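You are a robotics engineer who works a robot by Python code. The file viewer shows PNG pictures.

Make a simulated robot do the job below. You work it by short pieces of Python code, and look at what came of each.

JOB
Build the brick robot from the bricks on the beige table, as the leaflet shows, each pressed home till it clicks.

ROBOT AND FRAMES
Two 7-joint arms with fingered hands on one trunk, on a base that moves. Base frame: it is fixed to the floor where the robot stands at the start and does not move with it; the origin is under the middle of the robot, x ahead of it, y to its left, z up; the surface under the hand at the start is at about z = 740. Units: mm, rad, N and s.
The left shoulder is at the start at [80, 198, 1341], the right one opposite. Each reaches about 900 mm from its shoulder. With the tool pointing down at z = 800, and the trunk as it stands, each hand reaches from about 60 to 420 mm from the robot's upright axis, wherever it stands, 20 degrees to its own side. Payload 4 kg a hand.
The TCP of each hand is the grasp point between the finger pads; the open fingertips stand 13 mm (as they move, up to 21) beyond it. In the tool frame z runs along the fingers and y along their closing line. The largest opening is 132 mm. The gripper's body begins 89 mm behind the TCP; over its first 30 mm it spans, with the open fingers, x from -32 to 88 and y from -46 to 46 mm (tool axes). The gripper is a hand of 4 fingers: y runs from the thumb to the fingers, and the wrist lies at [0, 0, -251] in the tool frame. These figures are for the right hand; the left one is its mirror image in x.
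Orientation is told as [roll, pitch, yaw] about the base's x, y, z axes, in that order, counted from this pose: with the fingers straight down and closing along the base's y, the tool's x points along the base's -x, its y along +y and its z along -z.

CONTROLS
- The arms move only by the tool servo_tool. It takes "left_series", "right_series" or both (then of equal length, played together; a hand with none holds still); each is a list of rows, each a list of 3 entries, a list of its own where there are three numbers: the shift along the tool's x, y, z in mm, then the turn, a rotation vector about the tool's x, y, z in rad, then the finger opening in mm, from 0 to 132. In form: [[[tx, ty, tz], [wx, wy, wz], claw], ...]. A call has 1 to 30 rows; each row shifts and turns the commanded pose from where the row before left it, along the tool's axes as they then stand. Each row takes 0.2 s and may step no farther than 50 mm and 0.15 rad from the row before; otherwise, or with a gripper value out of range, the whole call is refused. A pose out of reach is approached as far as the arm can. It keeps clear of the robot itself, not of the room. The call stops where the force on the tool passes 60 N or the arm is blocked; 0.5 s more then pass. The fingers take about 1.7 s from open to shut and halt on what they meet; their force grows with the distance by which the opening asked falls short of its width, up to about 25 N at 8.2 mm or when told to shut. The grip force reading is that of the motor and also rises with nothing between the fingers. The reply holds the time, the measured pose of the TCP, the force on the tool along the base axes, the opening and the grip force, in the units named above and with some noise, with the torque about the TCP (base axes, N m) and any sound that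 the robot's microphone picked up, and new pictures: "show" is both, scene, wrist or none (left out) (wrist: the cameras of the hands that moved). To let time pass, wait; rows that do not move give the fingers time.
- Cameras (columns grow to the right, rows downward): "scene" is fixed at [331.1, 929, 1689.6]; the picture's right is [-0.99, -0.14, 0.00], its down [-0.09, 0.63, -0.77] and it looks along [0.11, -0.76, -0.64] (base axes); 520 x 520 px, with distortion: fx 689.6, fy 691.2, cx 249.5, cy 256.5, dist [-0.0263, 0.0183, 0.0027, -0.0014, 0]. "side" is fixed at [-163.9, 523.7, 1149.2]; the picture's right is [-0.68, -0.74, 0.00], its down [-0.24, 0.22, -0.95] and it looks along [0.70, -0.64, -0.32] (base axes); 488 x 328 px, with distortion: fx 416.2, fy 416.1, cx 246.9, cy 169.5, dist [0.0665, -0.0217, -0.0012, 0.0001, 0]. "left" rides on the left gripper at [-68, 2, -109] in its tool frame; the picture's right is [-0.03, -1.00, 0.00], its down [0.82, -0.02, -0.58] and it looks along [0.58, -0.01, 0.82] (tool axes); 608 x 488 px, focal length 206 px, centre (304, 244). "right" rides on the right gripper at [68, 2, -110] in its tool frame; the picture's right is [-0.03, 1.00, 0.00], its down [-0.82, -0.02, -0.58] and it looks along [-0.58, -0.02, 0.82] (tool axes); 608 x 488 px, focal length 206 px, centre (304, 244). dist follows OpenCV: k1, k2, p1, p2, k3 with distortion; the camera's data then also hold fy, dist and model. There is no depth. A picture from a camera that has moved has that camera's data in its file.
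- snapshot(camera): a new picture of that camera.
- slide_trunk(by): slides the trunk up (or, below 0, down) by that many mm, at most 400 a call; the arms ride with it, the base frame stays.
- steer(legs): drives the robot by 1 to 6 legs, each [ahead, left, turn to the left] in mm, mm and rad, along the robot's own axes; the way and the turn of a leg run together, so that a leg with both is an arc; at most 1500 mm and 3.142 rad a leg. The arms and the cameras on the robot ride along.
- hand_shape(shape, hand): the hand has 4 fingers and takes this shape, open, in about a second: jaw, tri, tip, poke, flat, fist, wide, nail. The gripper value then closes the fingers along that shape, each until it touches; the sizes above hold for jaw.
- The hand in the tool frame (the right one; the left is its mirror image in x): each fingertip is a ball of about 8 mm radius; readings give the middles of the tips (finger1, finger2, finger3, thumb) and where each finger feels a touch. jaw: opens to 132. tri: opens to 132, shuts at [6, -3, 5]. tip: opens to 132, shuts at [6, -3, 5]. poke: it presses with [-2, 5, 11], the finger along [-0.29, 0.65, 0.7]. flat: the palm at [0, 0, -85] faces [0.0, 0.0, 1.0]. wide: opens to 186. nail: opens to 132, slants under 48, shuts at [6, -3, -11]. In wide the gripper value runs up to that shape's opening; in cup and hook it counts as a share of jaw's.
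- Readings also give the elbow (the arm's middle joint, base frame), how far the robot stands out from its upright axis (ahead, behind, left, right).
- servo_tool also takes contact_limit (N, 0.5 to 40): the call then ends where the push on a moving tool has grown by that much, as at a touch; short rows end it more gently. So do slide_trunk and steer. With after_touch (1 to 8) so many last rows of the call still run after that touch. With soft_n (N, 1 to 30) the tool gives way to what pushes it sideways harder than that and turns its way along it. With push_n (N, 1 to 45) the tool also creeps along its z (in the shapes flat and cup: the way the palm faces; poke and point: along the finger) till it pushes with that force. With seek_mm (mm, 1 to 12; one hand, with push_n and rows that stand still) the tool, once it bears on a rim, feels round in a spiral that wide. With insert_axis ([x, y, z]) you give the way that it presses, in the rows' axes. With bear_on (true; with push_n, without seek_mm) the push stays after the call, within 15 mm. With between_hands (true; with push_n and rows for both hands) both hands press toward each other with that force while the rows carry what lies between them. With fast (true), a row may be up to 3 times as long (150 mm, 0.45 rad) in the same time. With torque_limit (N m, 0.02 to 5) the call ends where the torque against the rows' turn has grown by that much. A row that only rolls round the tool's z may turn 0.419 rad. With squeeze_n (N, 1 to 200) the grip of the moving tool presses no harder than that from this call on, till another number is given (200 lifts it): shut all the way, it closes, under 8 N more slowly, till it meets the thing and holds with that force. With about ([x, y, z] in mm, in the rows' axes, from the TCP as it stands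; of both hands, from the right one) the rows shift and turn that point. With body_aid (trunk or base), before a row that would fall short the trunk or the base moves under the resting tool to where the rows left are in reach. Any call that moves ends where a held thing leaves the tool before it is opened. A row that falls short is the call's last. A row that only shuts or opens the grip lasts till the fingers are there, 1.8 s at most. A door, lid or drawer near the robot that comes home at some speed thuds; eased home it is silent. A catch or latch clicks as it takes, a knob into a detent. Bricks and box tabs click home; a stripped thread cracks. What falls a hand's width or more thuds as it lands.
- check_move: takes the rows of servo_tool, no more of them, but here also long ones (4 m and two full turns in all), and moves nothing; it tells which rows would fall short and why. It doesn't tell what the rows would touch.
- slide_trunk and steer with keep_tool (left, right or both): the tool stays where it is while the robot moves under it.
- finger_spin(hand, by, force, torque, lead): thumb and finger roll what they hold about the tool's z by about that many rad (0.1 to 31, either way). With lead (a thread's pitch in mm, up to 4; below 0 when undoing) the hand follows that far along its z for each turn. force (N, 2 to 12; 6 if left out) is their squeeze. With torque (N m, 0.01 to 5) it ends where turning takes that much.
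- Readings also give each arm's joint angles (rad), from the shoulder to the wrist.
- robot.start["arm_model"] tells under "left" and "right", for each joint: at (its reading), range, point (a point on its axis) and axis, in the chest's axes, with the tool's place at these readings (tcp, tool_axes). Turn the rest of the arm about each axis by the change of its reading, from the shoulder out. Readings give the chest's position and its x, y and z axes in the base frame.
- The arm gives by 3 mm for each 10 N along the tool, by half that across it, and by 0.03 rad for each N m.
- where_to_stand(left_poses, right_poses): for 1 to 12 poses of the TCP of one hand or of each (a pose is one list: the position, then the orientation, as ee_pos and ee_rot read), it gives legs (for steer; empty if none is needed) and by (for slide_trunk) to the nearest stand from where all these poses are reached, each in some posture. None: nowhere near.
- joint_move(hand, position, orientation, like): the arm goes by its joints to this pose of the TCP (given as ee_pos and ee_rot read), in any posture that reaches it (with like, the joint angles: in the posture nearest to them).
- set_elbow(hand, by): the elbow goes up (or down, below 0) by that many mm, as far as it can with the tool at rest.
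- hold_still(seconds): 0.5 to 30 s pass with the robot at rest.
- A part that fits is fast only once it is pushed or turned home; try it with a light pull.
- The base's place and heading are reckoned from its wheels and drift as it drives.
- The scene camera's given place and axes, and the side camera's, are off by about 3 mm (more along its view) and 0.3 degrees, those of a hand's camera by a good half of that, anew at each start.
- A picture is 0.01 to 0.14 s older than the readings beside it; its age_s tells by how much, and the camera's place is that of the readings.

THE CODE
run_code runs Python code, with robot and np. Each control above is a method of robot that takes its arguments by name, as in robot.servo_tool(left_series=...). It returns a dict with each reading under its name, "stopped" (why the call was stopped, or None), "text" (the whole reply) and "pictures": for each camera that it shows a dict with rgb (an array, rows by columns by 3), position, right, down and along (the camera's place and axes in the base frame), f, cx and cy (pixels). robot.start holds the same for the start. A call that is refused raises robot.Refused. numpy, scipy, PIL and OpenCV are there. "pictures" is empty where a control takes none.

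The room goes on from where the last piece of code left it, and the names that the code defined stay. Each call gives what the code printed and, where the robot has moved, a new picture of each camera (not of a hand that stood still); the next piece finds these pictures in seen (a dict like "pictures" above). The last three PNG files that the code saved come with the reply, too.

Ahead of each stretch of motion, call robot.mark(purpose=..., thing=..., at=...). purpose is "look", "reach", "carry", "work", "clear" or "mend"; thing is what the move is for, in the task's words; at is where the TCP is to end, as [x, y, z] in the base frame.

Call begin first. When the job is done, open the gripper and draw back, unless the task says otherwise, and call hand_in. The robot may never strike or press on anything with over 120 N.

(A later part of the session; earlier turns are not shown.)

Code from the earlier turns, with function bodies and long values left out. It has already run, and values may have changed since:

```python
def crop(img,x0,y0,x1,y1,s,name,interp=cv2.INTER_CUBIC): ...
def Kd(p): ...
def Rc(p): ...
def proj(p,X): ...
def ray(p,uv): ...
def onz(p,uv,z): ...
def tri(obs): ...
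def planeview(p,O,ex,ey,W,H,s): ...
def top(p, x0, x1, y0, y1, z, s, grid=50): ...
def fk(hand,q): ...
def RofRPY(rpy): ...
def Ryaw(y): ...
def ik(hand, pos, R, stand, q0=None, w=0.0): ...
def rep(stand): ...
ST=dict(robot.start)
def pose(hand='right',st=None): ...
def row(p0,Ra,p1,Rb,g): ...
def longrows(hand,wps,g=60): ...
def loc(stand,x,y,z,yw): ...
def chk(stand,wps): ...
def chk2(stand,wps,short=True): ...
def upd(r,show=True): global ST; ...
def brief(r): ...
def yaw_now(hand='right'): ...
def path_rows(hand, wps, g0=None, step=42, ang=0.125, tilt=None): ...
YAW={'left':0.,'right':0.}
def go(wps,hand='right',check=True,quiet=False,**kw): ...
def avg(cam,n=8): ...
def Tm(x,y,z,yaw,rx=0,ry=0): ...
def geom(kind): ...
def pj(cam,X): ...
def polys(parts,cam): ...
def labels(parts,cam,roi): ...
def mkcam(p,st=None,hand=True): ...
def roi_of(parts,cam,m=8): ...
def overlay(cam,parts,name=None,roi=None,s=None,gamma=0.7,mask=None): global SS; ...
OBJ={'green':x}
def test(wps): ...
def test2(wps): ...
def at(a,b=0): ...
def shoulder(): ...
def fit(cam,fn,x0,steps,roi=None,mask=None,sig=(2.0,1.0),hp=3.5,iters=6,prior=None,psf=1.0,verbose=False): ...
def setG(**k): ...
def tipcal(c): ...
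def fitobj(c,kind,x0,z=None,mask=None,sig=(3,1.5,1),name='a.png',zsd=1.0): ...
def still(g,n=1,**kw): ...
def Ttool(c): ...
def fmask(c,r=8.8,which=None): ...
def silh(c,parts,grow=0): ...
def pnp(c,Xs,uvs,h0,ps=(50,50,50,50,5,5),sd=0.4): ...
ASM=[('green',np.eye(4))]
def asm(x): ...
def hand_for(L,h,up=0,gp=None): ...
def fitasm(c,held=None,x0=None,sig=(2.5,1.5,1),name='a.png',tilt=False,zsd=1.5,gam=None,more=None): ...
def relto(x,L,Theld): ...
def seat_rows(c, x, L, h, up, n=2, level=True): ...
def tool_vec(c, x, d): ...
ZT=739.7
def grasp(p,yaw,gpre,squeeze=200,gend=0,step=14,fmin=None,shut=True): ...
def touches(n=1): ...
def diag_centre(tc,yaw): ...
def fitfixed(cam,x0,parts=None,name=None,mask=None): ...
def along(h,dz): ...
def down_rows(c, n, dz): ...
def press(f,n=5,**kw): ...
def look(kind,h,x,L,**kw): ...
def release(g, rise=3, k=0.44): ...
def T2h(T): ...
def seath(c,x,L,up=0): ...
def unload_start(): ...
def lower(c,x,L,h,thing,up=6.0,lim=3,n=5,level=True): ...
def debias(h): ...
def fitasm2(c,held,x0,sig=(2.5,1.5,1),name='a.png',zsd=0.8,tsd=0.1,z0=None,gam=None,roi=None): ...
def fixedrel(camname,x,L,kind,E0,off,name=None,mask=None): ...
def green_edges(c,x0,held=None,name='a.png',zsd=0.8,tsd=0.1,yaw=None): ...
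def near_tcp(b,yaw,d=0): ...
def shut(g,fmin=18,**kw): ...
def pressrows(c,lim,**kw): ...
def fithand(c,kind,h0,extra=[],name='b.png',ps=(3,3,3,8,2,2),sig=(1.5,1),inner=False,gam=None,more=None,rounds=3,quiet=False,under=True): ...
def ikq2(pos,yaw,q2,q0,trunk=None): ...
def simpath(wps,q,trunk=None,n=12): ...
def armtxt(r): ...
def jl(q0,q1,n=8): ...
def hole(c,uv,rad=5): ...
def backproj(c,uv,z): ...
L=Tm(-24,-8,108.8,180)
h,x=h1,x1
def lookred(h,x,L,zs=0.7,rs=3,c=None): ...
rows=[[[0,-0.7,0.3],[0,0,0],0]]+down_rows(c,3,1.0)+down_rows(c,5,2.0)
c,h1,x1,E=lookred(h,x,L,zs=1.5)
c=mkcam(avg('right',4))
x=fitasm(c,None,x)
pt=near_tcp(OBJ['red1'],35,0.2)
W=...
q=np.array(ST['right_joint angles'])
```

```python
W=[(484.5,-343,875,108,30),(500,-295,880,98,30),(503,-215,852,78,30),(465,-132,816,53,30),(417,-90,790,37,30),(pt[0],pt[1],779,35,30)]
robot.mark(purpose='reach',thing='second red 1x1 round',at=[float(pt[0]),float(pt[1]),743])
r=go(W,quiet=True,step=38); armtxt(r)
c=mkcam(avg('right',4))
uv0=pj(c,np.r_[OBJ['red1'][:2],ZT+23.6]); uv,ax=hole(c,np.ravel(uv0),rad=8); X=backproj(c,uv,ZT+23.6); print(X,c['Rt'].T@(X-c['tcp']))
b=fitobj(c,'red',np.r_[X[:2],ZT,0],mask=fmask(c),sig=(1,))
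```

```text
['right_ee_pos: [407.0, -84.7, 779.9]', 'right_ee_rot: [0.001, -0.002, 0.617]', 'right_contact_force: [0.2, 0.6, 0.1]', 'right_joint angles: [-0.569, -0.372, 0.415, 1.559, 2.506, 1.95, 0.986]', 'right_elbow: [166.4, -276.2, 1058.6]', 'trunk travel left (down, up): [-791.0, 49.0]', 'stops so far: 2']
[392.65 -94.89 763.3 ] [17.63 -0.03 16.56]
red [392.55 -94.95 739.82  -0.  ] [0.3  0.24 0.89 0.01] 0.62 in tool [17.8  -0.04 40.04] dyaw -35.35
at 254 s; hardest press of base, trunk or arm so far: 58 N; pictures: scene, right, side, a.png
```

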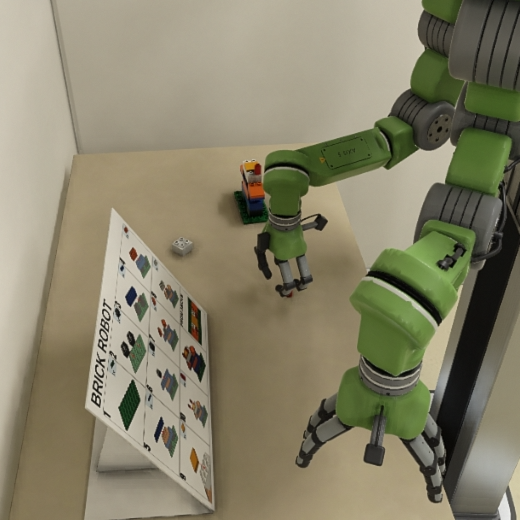

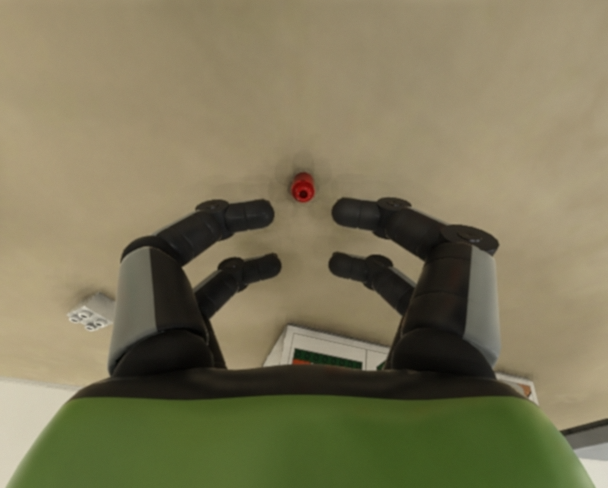

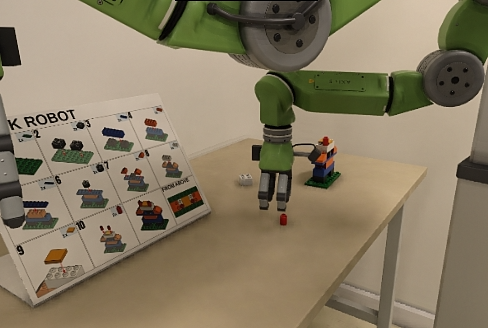

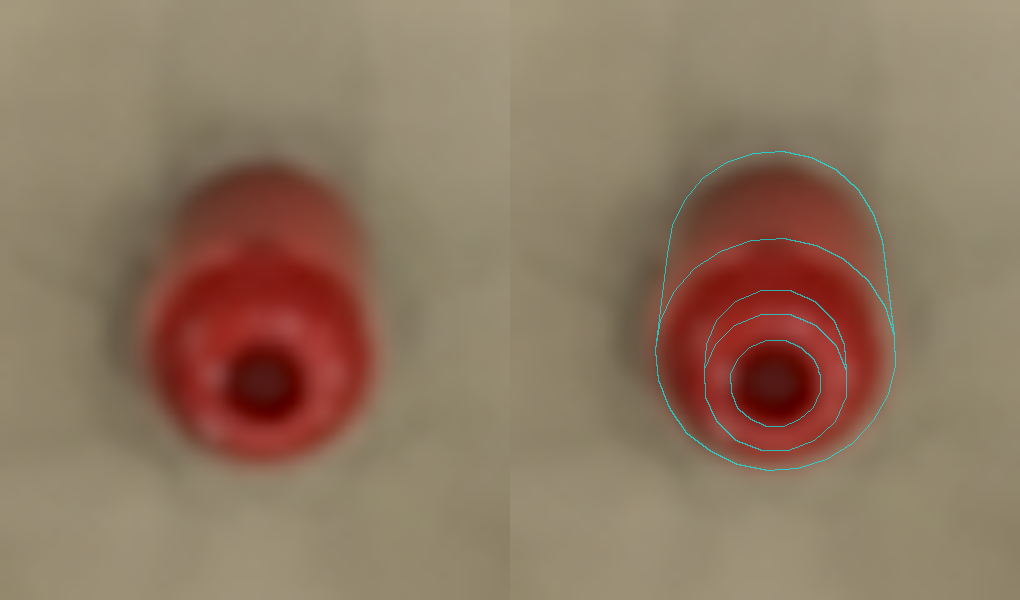

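```python
OBJ['red1']=b
p=near_tcp(b,35.3,0.3)
r=grasp((p[0],p[1],743.0),35.3,30,shut=False,step=15)
c=mkcam(avg('right',3))
uv,ax=hole(c,np.ravel(pj(c,np.r_[b[:2],ZT+23.6]))); X=backproj(c,uv,ZT+23.6); it=c['Rt'].T@(X-c['tcp']); print(uv,X,it)
if abs(it[0]-18.3)<1.8 and abs(it[1])<3:
    r=shut(0,fmin=11,squeeze_n=14)
    c=mkcam(avg('right',4)); uv2,ax=hole(c,uv); print(uv2,ax)
    X=backproj(c,uv2,ZT+23.6); it=c['Rt'].T@(X-c['tcp']); print(it)
    h=fithand(c,'red',np.array([-it[0],it[1],ZT-c['tcp'][2],0,0,0.]),gam=1.0,ps=(2,2,0.7,0.01,3,3),sig=(1,),under=True)
```

```text
time_s: 254.7
right_ee_pos: [406.6, -84.4, 744.3]
right_ee_rot: [0.0, 0.004, 0.616]
right_contact_force: [-0.2, -0.6, -0.6]
right_moment: [-0.02, 0.04, 0.02]
right_gripper_width: 29.6
right_gripper_force: 0.0
right_fingertips: [[17.9, 22.8, -11.0], [-18.2, 22.4, -10.5], [-18.0, -21.1, -11.7], [18.7, -23.6, -11.1]]
right_joint angles: [-0.567, -0.311, 0.335, 1.468, 2.58, 1.803, 1.059]
right joints allow a turn about the tool's z of: [1.92, -4.014]
trunk travel left (down, up): [-791.0, 49.0]
robot x, y, heading: [80.0, -75.5, 0.098]
hardest press of base, trunk or arm so far: 58 N
stops so far: 2
[301.62 221.9 ] [393.15 -94.8  763.3 ] [ 17.06  -0.72 -18.93]
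time_s: 256.2
right_ee_pos: [406.5, -84.6, 744.4]
right_ee_rot: [0.0, 0.004, 0.616]
right_contact_force: [-0.4, 0.3, 0.0]
right_mean force: [0.04, -0.28, -0.09]
right_moment: [-0.03, 0.03, 0.03]
right_gripper_width: 6.7
right_gripper_force: 13.8
right_fingertips: [[17.8, 13.3, -11.3], [-17.2, 6.1, -12.4], [-18.3, -6.5, -12.0], [19.7, -15.5, -11.1]]
right_touch: [[18.1, 6.9, -10.6], -, -, [18.2, -9.2, -10.5]]
right_joint angles: [-0.567, -0.312, 0.335, 1.47, 2.58, 1.803, 1.059]
right joints allow a turn about the tool's z of: [1.92, -4.014]
trunk travel left (down, up): [-791.0, 49.0]
robot x, y, heading: [80.0, -75.5, 0.098]
hardest press of base, trunk or arm so far: 58 N
stops so far: 2
[300.18 222.76] [ 9.96 11.37]
[ 16.53  -1.46 -18.83]
in hand red [-16.1   -0.99  -4.61   0.     1.14  -1.12] [0.13 0.13 0.63 0.01 1.33 1.11] 0.6
at 256 s; hardest press of base, trunk or arm so far: 58 N; pictures: scene, right, side, b.png
```

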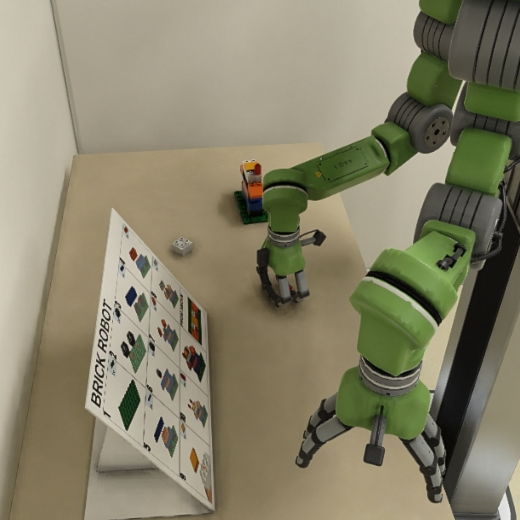

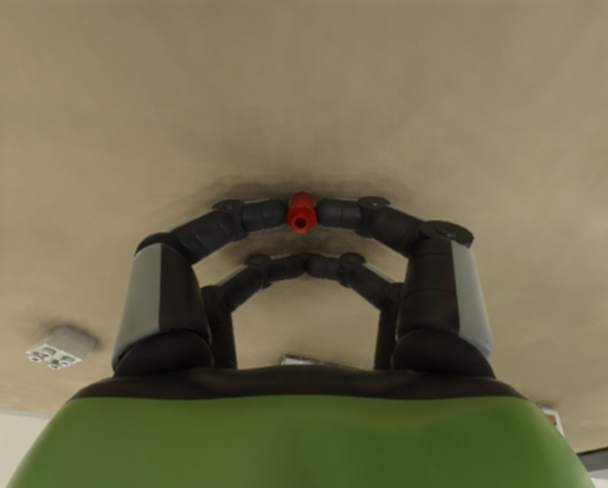

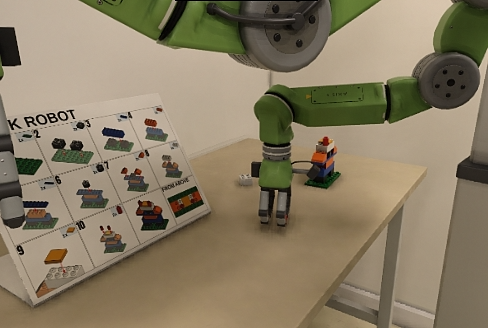

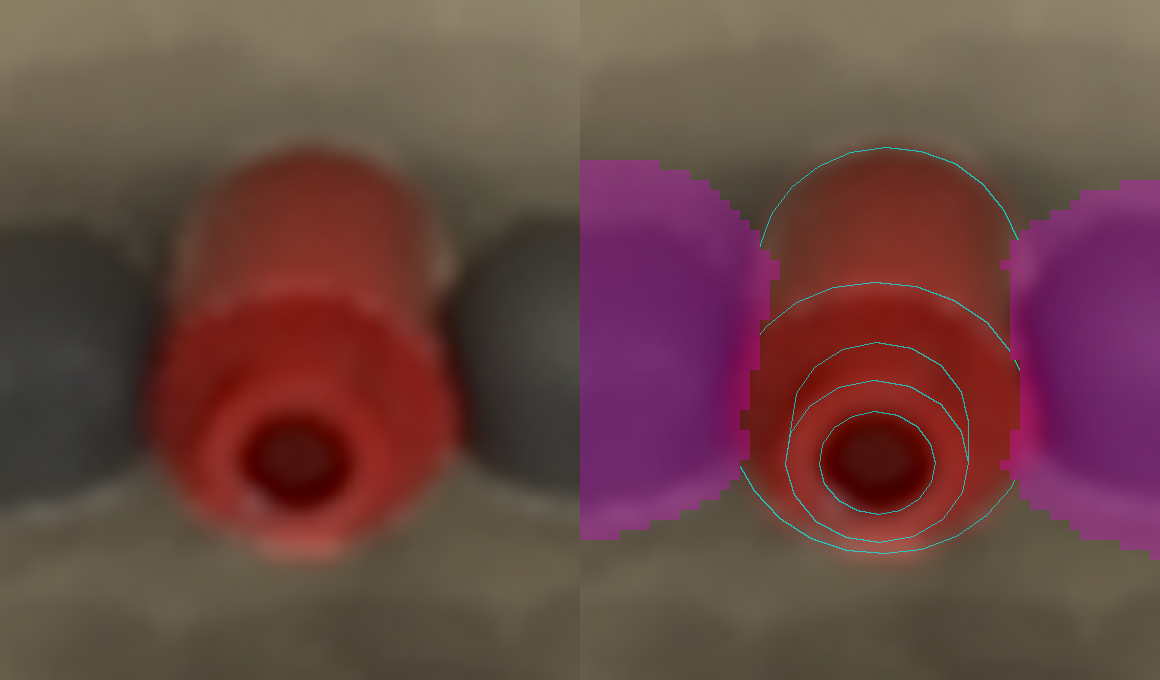

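```python
r=upd(robot.hold_still(seconds=1.5),False); print(r.get('right_touch'),r['right_gripper_force'])
c=mkcam(avg('right',4)); uv3,ax=hole(c,uv2); print(uv2,uv3)
h=fithand(c,'red',h,gam=1.0,ps=(2,2,0.5,0.01,3,3),sig=(1,),under=True)
```

```text
[[17.8, 7.1, -8.7], None, None, [17.9, -8.3, -9.5]] 13.9
[300.18 222.76] [302.3  223.03]
in hand red [-16.04  -0.27  -4.57  -0.     0.28  -0.66] [0.12 0.13 0.48 0.01 1.32 1.12] 0.57
at 258 s; hardest press of base, trunk or arm so far: 58 N; pictures: scene, side, b.png
```

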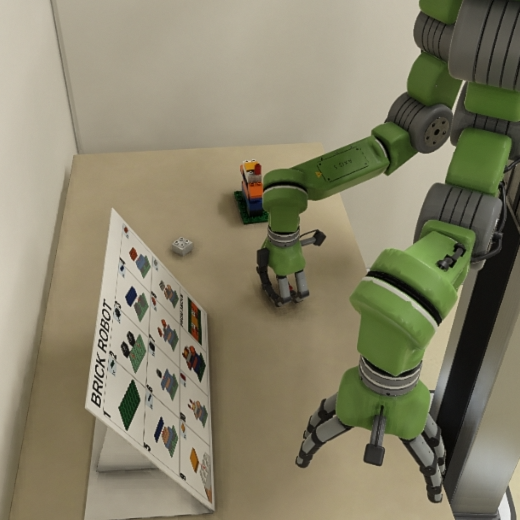

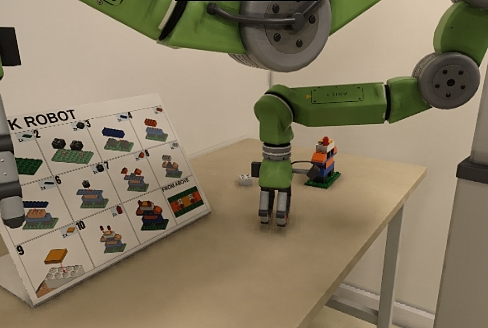

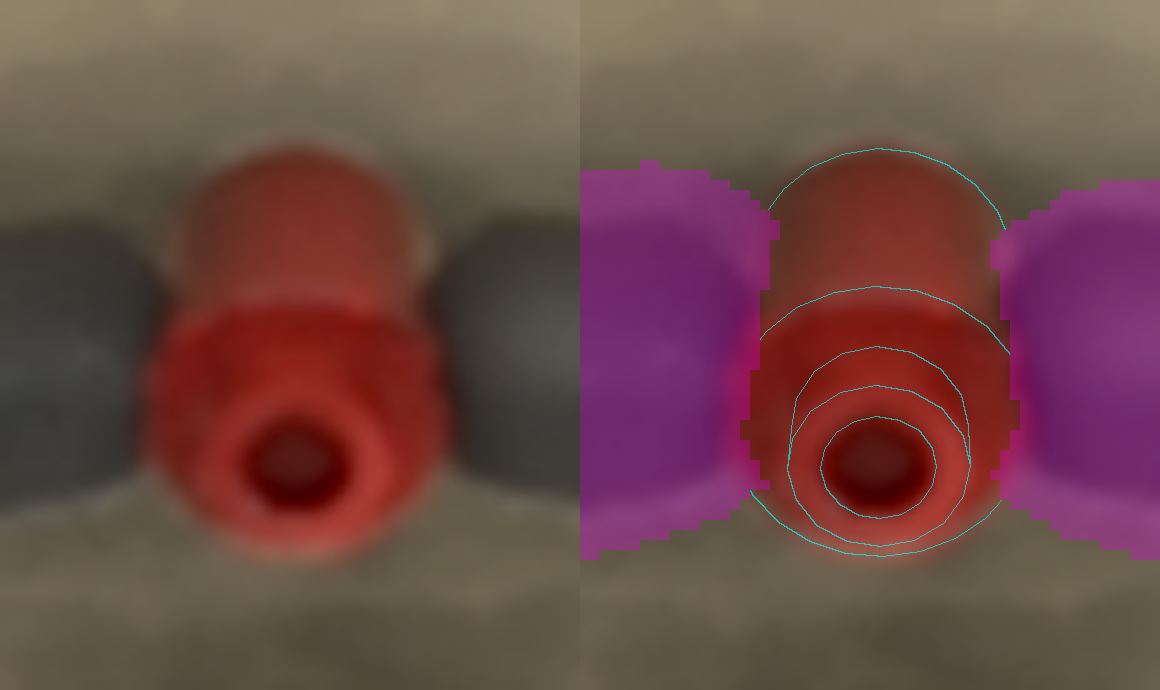

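```python
L=Tm(24,-8,108.8,0); h0=np.r_[h[:3],0,0,0]
p,yw,tl=hand_for(L,h0,up=13); print(p,yw)
W=[(408,-86,772,35,0),(455,-135,822,18,0),(503,-220,868,-12,0),(515,-315,892,-42,0),(513,-395,891,-64,0),(p[0],p[1]+2,p[2]+9,yw+0.5,0),(*p,yw,0)]
q=np.array(ST['right_joint angles']); q1=simpath([(*ST['right_ee_pos'],35.3)]+W,q); print(test(W))
robot.mark(purpose='carry',thing='second red 1x1 round',at=[float(v) for v in hand_for(L,h0)[0]])
r=go(W,quiet=True,step=36); armtxt(r); print(r.get('right_touch'))
c,h1,x1,E=lookred(h,x,L,zs=0.5)
```

```text
[ 512.74 -424.2   866.07] -70.89410757653168
[408. -86. 772.  35.] [-0.56 -0.36  0.4   1.54  2.52  1.92  1.  ] j3 [  28. -227. -157.] el [  65. -205. -323.]
[ 455. -135.  822.   18.] [-0.33 -0.37  0.5   1.59  2.41  2.13  0.95] j3 [  21. -216. -156.] el [  76. -197. -318.]
[ 503. -220.  868.  -12.] [-0.03 -0.33  0.6   1.58  2.27  2.35  1.04] j3 [  23. -198. -158.] el [ 102. -196. -311.]
[ 515. -315.  892.  -42.] [ 0.26 -0.3   0.64  1.57  2.18  2.47  1.19] j3 [  30. -184. -160.] el [ 118. -207. -306.]
[ 513. -395.  891.  -64.] [ 0.48 -0.21  0.6   1.53  2.19  2.46  1.36] j3 [  46. -180. -164.] el [ 132. -224. -306.]
[ 512.74 -422.2   875.07  -70.39] [ 0.55 -0.16  0.52  1.5   2.25  2.38  1.46] j3 [  56. -183. -165.] el [ 136. -232. -309.]
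[ 512.74 -424.2   866.07  -70.89] [ 0.55 -0.14  0.49  1.49  2.28  2.33  1.49] j3 [  58. -184. -166.] el [ 136. -232. -311.]
every row is in reach
['right_ee_pos: [514.4, -424.4, 864.0]', 'right_ee_rot: [0.003, 0.006, -1.237]', 'right_contact_force: [0.1, 0.8, -0.7]', 'right_joint angles: [0.552, -0.134, 0.471, 1.506, 2.281, 2.337, 1.491]', 'right_elbow: [237.7, -293.5, 1068.9]', 'trunk travel left (down, up): [-791.0, 49.0]', 'stops so far: 2']
[[17.6, 6.9, -8.6], None, None, [18.3, -7.5, -10.8]]
asm [ 508.86 -384.16  740.13  -70.5     0.32   -0.14] [0.07 0.07 0.17 0.08 0.05 0.05] 0.61
hole [302.14 225.47] [12.08 13.57]
in hand red [-17.37  -0.14  -4.59  -0.     1.15   3.39] [0.16 0.2  0.48 0.01 1.57 1.48] 0.68
held rel. to its seat: xyz [-1.33  0.43 10.57] rpy deg [ 1.01  3.88 -0.35]
at 262 s; hardest press of base, trunk or arm so far: 58 N; pictures: scene, right, side, a.png, b.png
```

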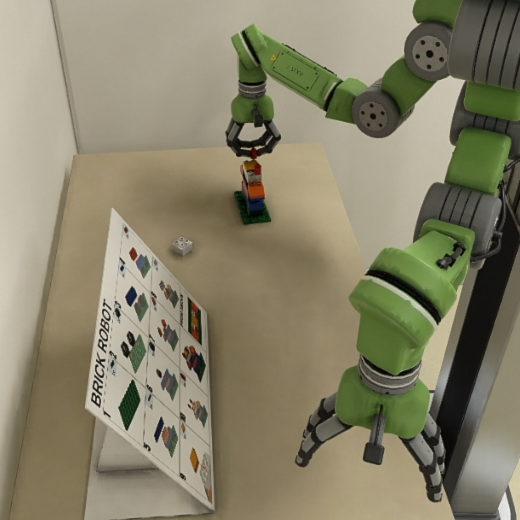

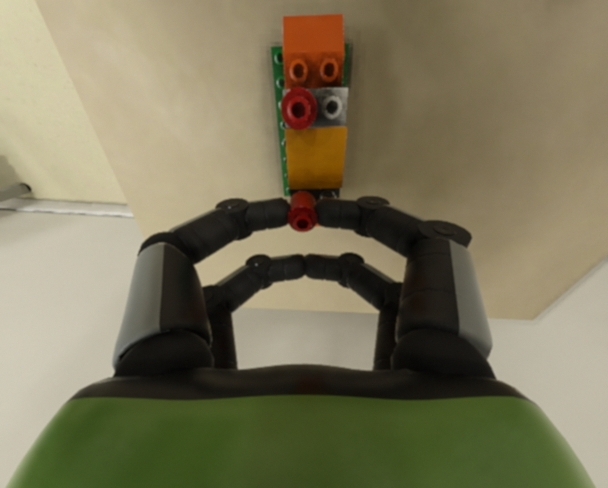

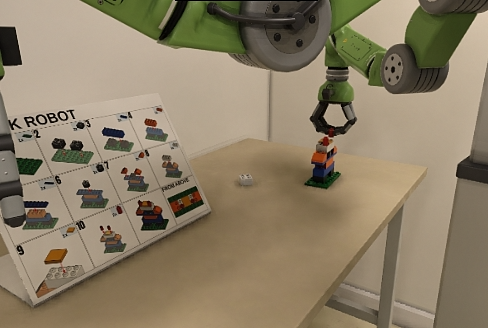

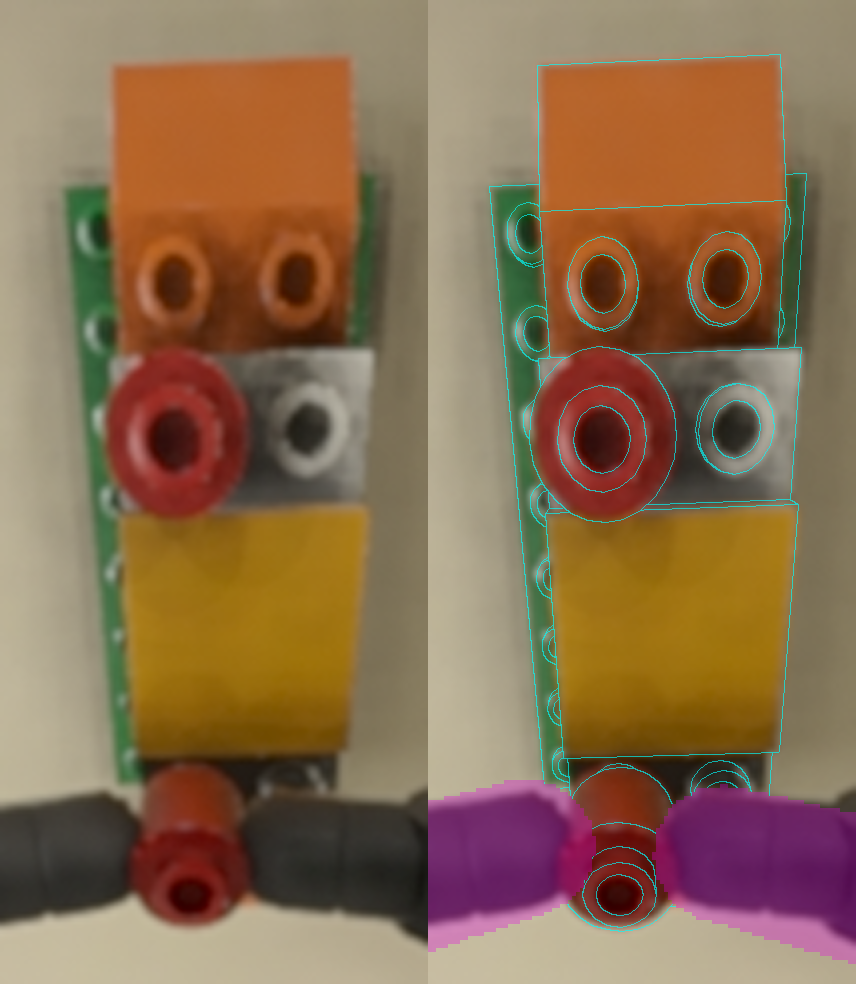

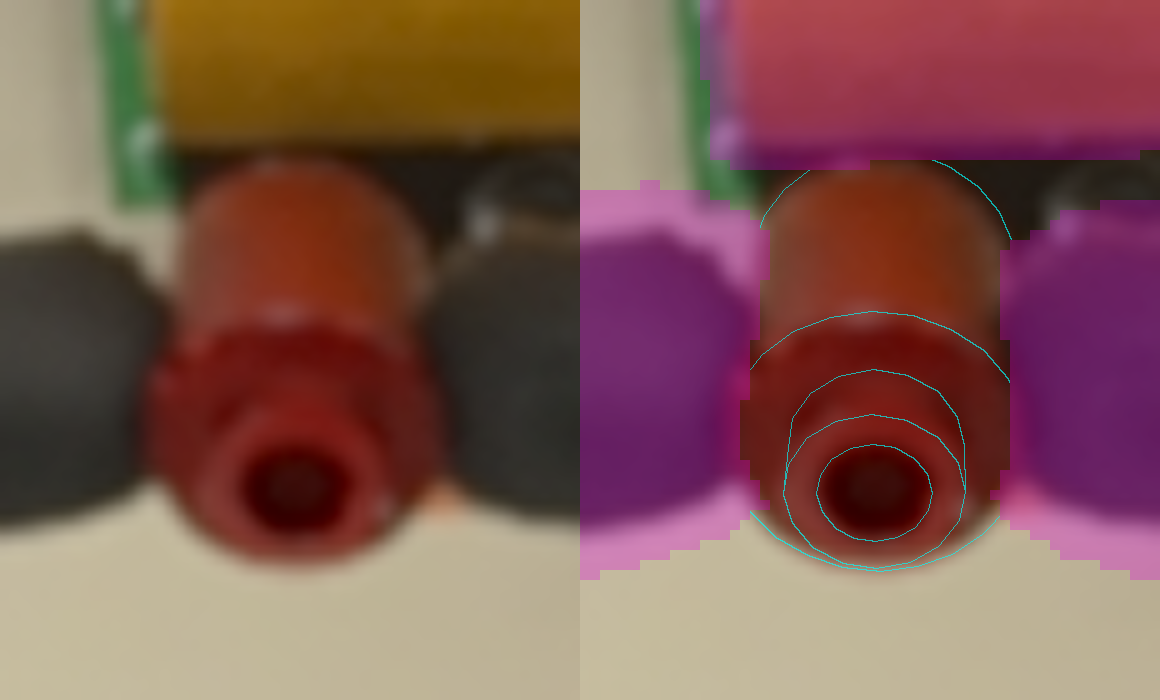

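```python
h2=fithand(c,'red',h1,gam=1.0,ps=(2,2,0.5,0.01,6,6),sig=(1,),under=True)
E=relto(x1,L,Ttool(c)@Tm(*h2))
col=c['f32'][185:235,300:305].mean(1); print(np.c_[np.arange(185,235),col].round()[:16])
# rim rows that the model gives
for hh in (h,h1,h2):
    T=Ttool(c)@Tm(*hh); print(pj(c,np.array([(T@[-7.6,0,0,1])[:3],(T@[-7.6,0,19.2,1])[:3],(T@[0,0,23.6,1])[:3],(T@[7.6,0,19.2,1])[:3]])).round(1).tolist())
print(np.c_[np.arange(185,235),col].round()[16:])
```

```text
in hand red [-19.06   0.52  -4.27  -0.     3.49   8.75] [0.16 0.22 0.48 0.01 1.75 1.61] 0.72
held rel. to its seat: xyz [-3.   1.1 10.9] rpy deg [ 3.37  9.23 -0.13]
[[185.  78.  44.   2.]
 [186.  75.  42.   3.]
 [187.  69.  40.   5.]
 [188.  58.  33.   6.]
 [189.  43.  20.   3.]
 [190.  43.  17.   5.]
 [191.  61.  24.  12.]
 [192.  76.  24.  11.]
 [193.  81.  21.   7.]
 [194.  85.  20.   5.]
 [195.  88.  20.   5.]
 [196.  92.  22.   6.]
 [197.  95.  22.   6.]
 [198.  96.  22.   6.]
 [199.  98.  23.   7.]
 [200. 100.  23.   8.]]
[[302.3, 191.9], [302.0, 205.7], [302.3, 223.3], [302.8, 231.6]]
[[302.5, 190.0], [301.6, 206.2], [301.9, 223.8], [302.5, 231.1]]
[[303.5, 187.9], [301.3, 207.2], [301.3, 224.7], [302.3, 230.5]]
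[[201. 101.  24.   8.]
 [202. 102.  24.   8.]
 [203. 103.  24.   9.]
 [204. 103.  26.  13.]
 [205. 104.  31.  22.]
 [206. 100.  32.  27.]
 [207.  84.  21.  17.]
 [208.  70.   7.   5.]
 [209.  67.   4.   3.]
 [210.  67.   5.   2.]
 [211.  70.   7.   4.]
 [212.  75.  10.   7.]
 [213.  80.  11.   8.]
 [214.  83.  11.   7.]
 [215.  88.  11.   7.]
 [216.  91.  11.   8.]
 [217.  92.  12.   8.]
 [218.  84.  10.   7.]
 [219.  65.   5.   2.]
 [220.  45.   1.   0.]
 [221.  36.   2.   0.]
 [222.  32.   3.   2.]
 [223.  31.   3.   2.]
 [224.  29.   3.   2.]
 [225.  28.   1.   0.]
 [226.  28.   0.   0.]
 [227.  35.   0.   0.]
 [228.  59.  12.   9.]
 [229.  82.  26.  20.]
 [230.  97.  43.  31.]
 [231. 125.  84.  64.]
 [232. 156. 130. 102.]
 [233. 170. 153. 121.]
 [234. 171. 158. 123.]]
at 262 s; hardest press of base, trunk or arm so far: 58 N; pictures: b.png
```

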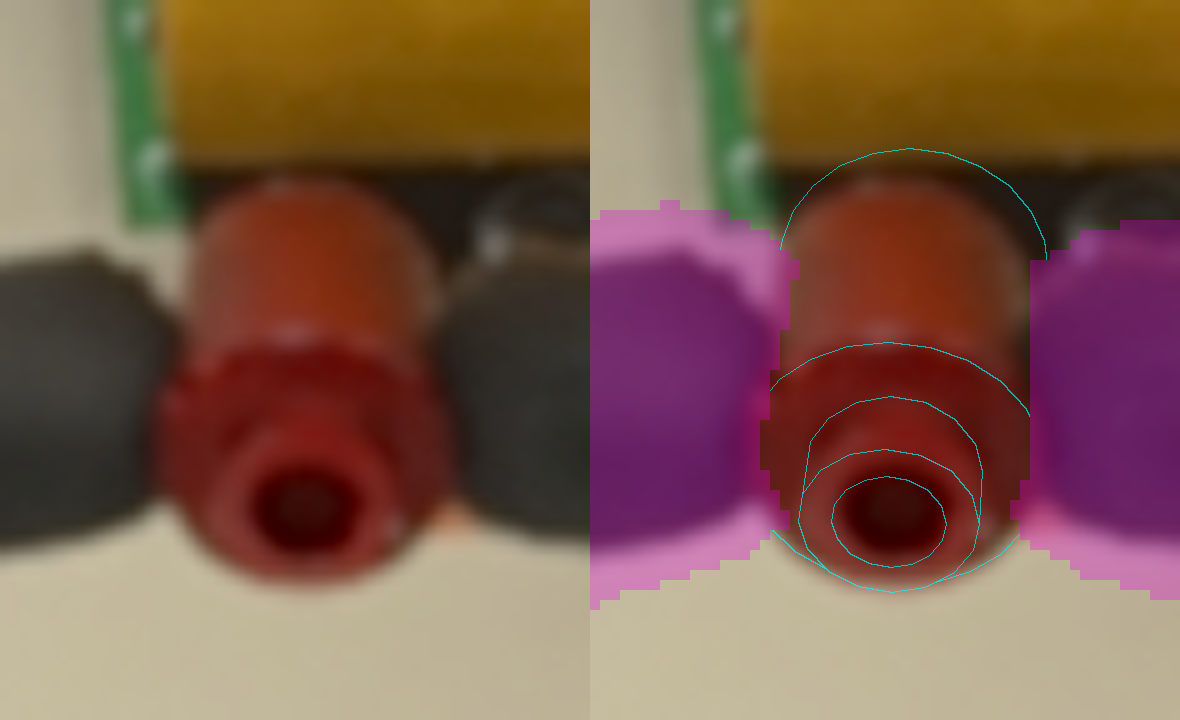

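```python
h=np.array([-16.6,-0.25,-4.6,0,0.5,1.5]); x=x1
relto(x,L,Ttool(c)@Tm(*h))
YAW['right']=-70.9
r=lower(c,x,L@Tm(0.35,0,0,0),h,'second red 1x1 round, press onto the white brick',up=8.5,n=8,lim=2.5)
c,h1,x1,E=lookred(h,x,L,zs=0.5,rs=2)
relto(x1,L,Ttool(c)@Tm(*h))
```

```text
held rel. to its seat: xyz [-0.55  0.32 10.55] rpy deg [ 0.36  1.98 -0.37]
correction [-0.92 -0.2   2.05] [ 0.    0.   -0.37]
time_s: 264.1
right_ee_pos: [514.5, -425.4, 854.4]
right_ee_rot: [-0.001, 0.002, -1.236]
right_contact_force: [-0.5, 1.0, -0.6]
right_moment: [0.01, 0.01, -0.01]
right_gripper_width: 4.9
right_gripper_force: 14.0
right_fingertips: [[18.2, 11.5, -10.6], [-17.2, 6.1, -12.4], [-18.3, -6.5, -12.0], [18.2, -13.9, -10.0]]
right_touch: [[18.2, 6.7, -7.7], -, -, [18.0, -8.2, -10.0]]
right_joint angles: [0.552, -0.126, 0.443, 1.499, 2.309, 2.292, 1.52]
right joints allow a turn about the tool's z of: [1.396, -4.712]
trunk travel left (down, up): [-791.0, 49.0]
robot x, y, heading: [80.0, -75.5, 0.098]
hardest press of base, trunk or arm so far: 58 N
stops so far: 2
stopped in row 9 (right hand): the force on the tool changed by as much as was asked; the commanded pose now lies on the row's line, as far along as the tool got
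asm [ 508.29 -384.44  739.69  -70.62    0.15   -0.06] [0.07 0.06 0.16 0.08 0.04 0.04] 0.64
hole [301.19 225.68] [11.95 14.06]
in hand red [-17.04  -0.23  -4.56   0.     1.45   2.33] [0.12 0.11 0.47 0.01 0.96 1.01] 0.68
held rel. to its seat: xyz [-0.23  0.37  1.38] rpy deg [ 1.24  2.5  -0.18]
held rel. to its seat: xyz [0.21 0.35 1.34] rpy deg [ 0.3   1.67 -0.2 ]
at 264 s; hardest press of base, trunk or arm so far: 58 N; pictures: scene, right, side, a.png, b.png
```

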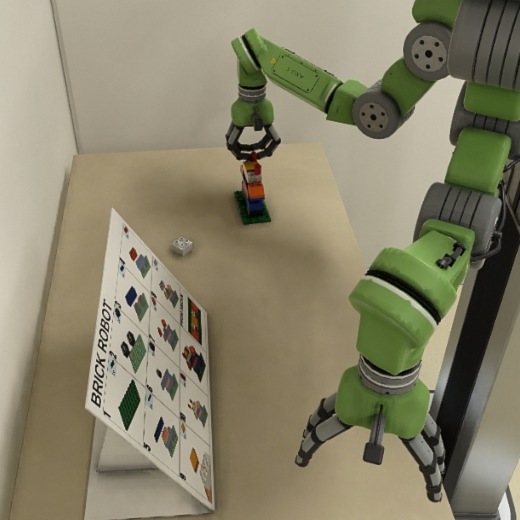

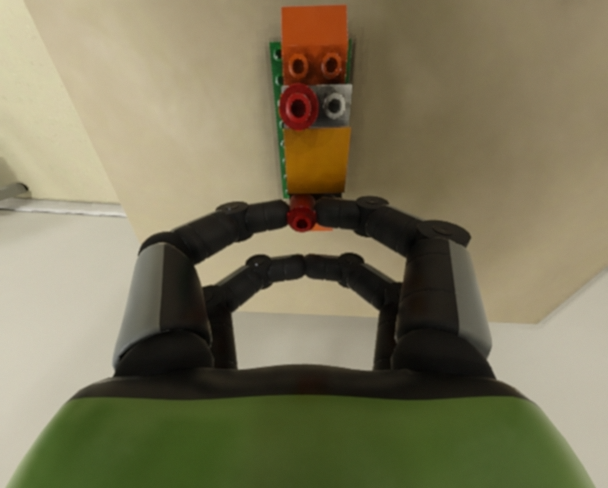

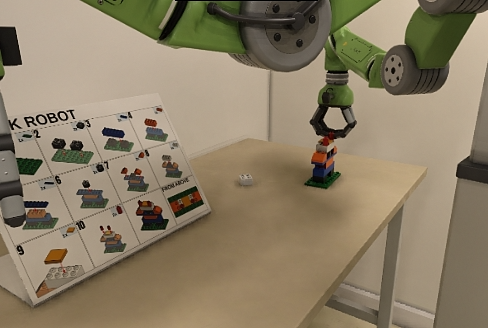

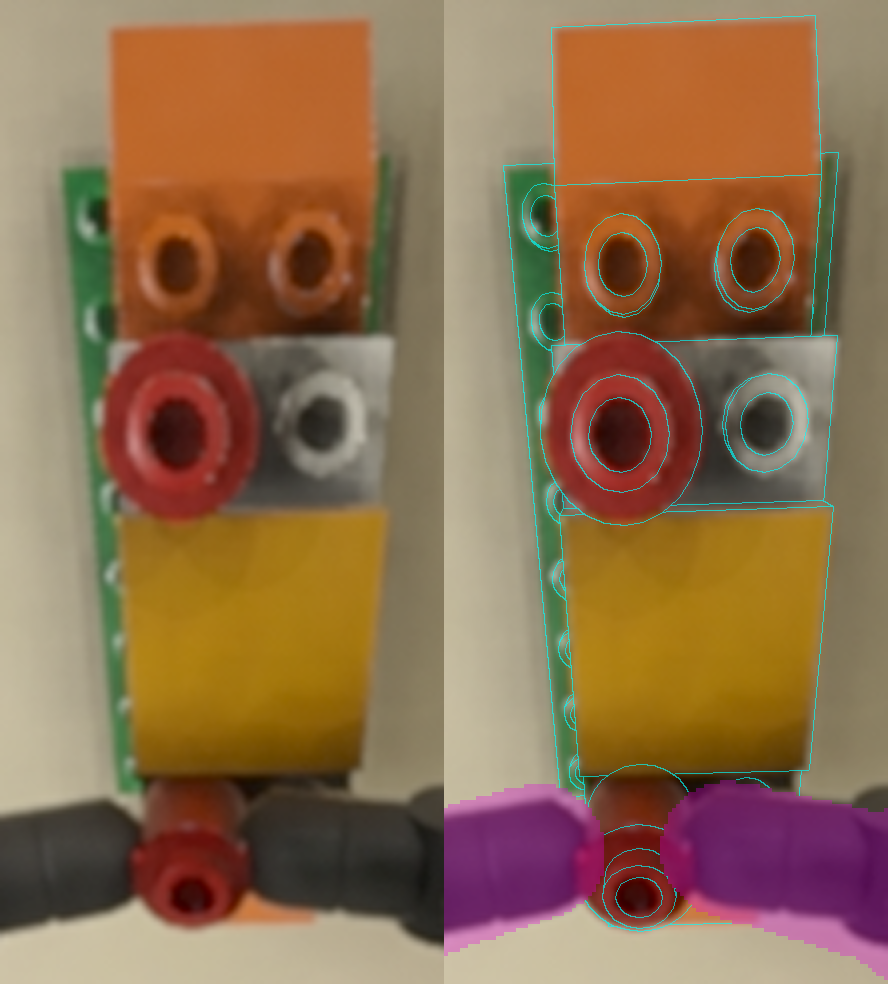

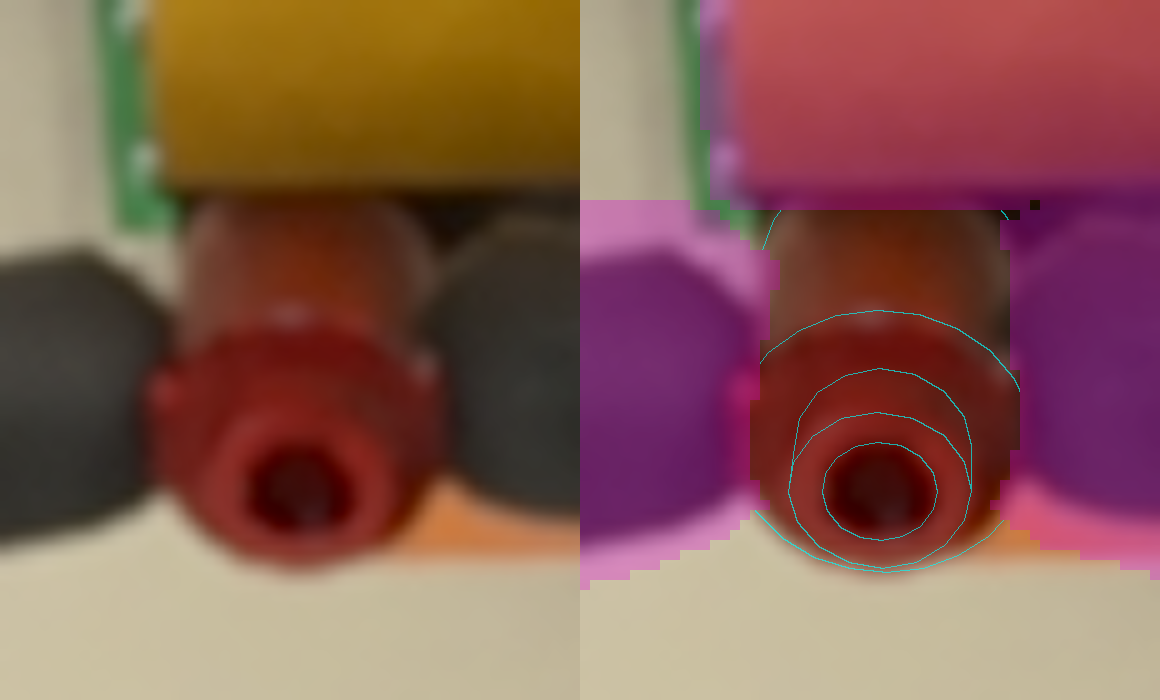

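```python
x=x1
rows=down_rows(c,3,1.0)+down_rows(c,5,2.0)
r=upd(robot.servo_tool(right_series=rows,contact_limit=13))
c,h1,x1,E=lookred(h,x,L,zs=1.5,rs=2)
```

```text
time_s: 266.3
right_ee_pos: [514.1, -426.5, 851.7]
right_ee_rot: [0.001, 0.004, -1.236]
right_contact_force: [0.8, -1.1, 3.5]
right_moment: [0.04, 0.0, 0.0]
right_gripper_width: 5.2
right_gripper_force: 14.5
right_fingertips: [[18.2, 11.5, -10.6], [-17.2, 6.1, -12.4], [-18.3, -6.5, -12.0], [18.0, -13.5, -10.7]]
right_touch: [[18.8, 6.8, -8.1], -, -, [18.3, -9.0, -10.7]]
right_joint angles: [0.555, -0.117, 0.431, 1.492, 2.323, 2.272, 1.529]
right joints allow a turn about the tool's z of: [1.396, -4.712]
trunk travel left (down, up): [-791.0, 49.0]
robot x, y, heading: [80.0, -75.6, 0.098]
heard: click, pop
hardest press of base, trunk or arm so far: 58 N
stops so far: 2
stopped in row 8 (right hand): the force on the tool changed by as much as was asked; the commanded pose now lies on the row's line, as far along as the tool got
asm [ 507.9  -384.96  742.25  -70.55    0.32    0.19] [0.07 0.06 0.16 0.08 0.04 0.04] 0.62
hole [300.45 226.72] [11.87 14.27]
in hand red [-16.5   -0.69  -4.2   -0.     0.8    2.11] [0.15 0.13 1.23 0.01 1.21 1.15] 0.63
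held rel. to its seat: xyz [ 0.36 -0.01 -3.35] rpy deg [ 0.54  2.14 -0.26]
at 266 s; hardest press of base, trunk or arm so far: 58 N; pictures: scene, right, side, a.png, b.png
```

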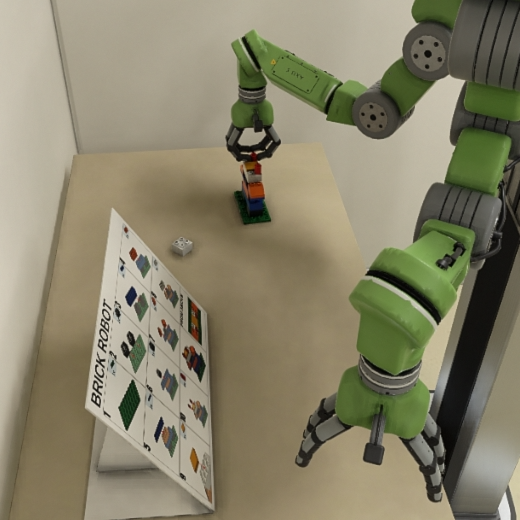

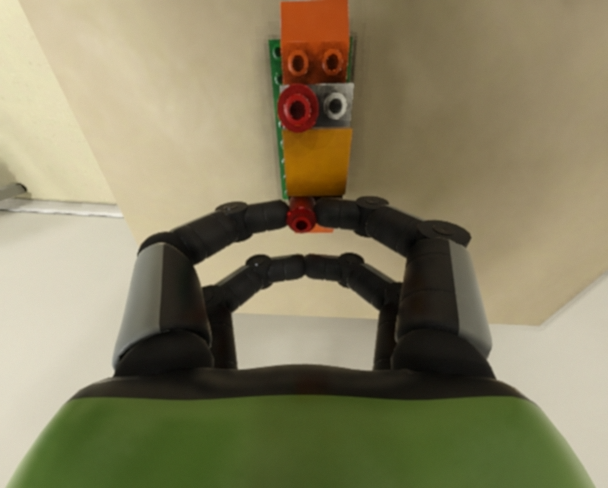

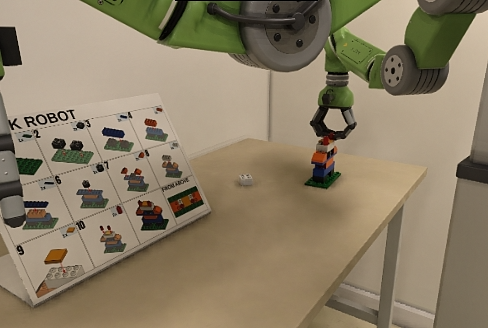

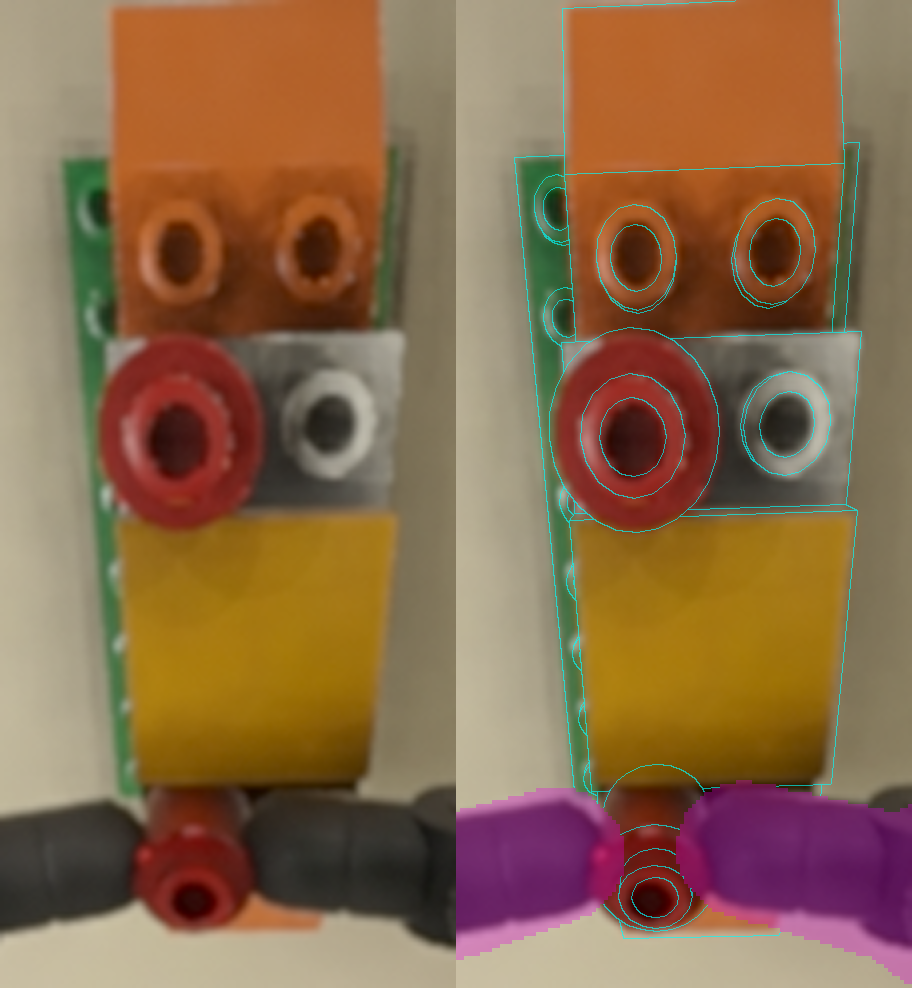

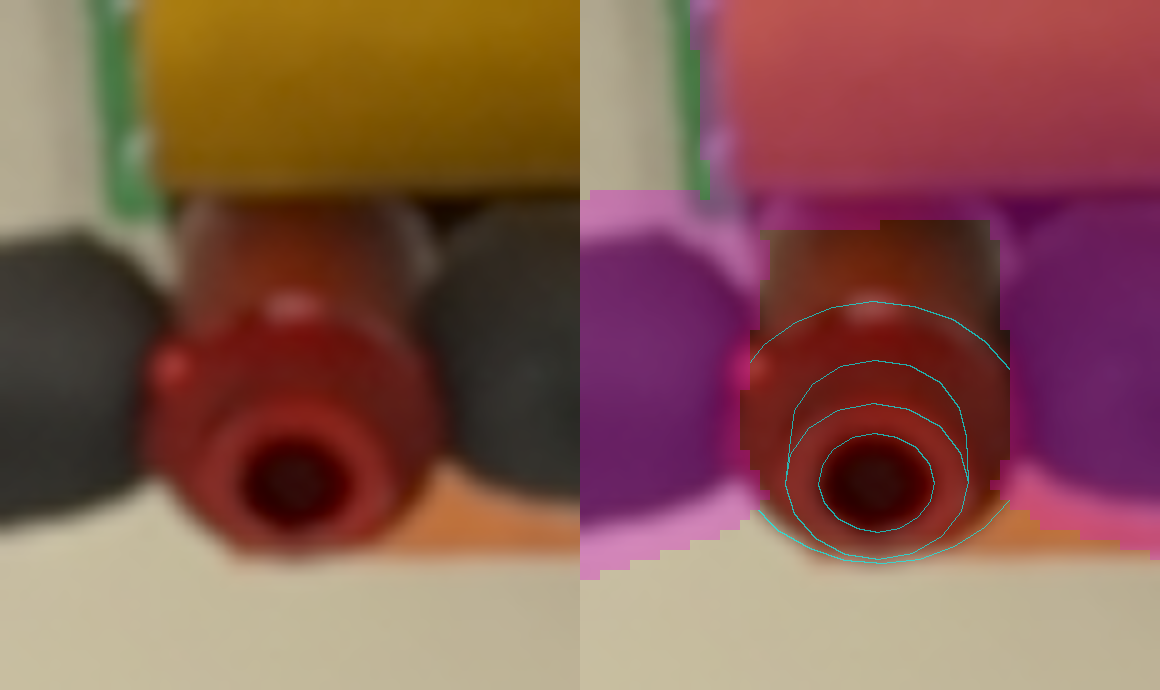

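```python
print([(k,T[:3,3].round(1).tolist()) for k,T in ASM])
c=mkcam(avg('right',8))
sd_=avg('side',10); sc_=avg('scene',10)
crop(np.clip(sd_['rgb'],0,255).astype('uint8'),295,120,355,195,12,'/tmp/b.png')
crop(np.clip(sc_['rgb'],0,255).astype('uint8'),220,140,290,230,10,'/tmp/c.png')
```

```text
[('green', [0.0, 0.0, 0.0]), ('b22', [32.0, 0.0, 6.4]), ('b22', [-32.0, 0.0, 6.4]), ('b26', [0.0, 0.0, 25.6]), ('b24', [0.0, 0.0, 44.8]), ('p28', [0.0, 0.0, 64.0]), ('round', [0.0, 0.0, 70.4]), ('slope', [48.0, 0.0, 70.4]), ('slope', [-48.0, 0.0, 70.4]), ('b24', [0.0, 0.0, 89.6]), ('tile', [0.0, 0.0, 108.8]), ('red', [-24.0, -8.0, 108.8])]
at 266 s; hardest press of base, trunk or arm so far: 58 N; pictures: b.png, c.png
```

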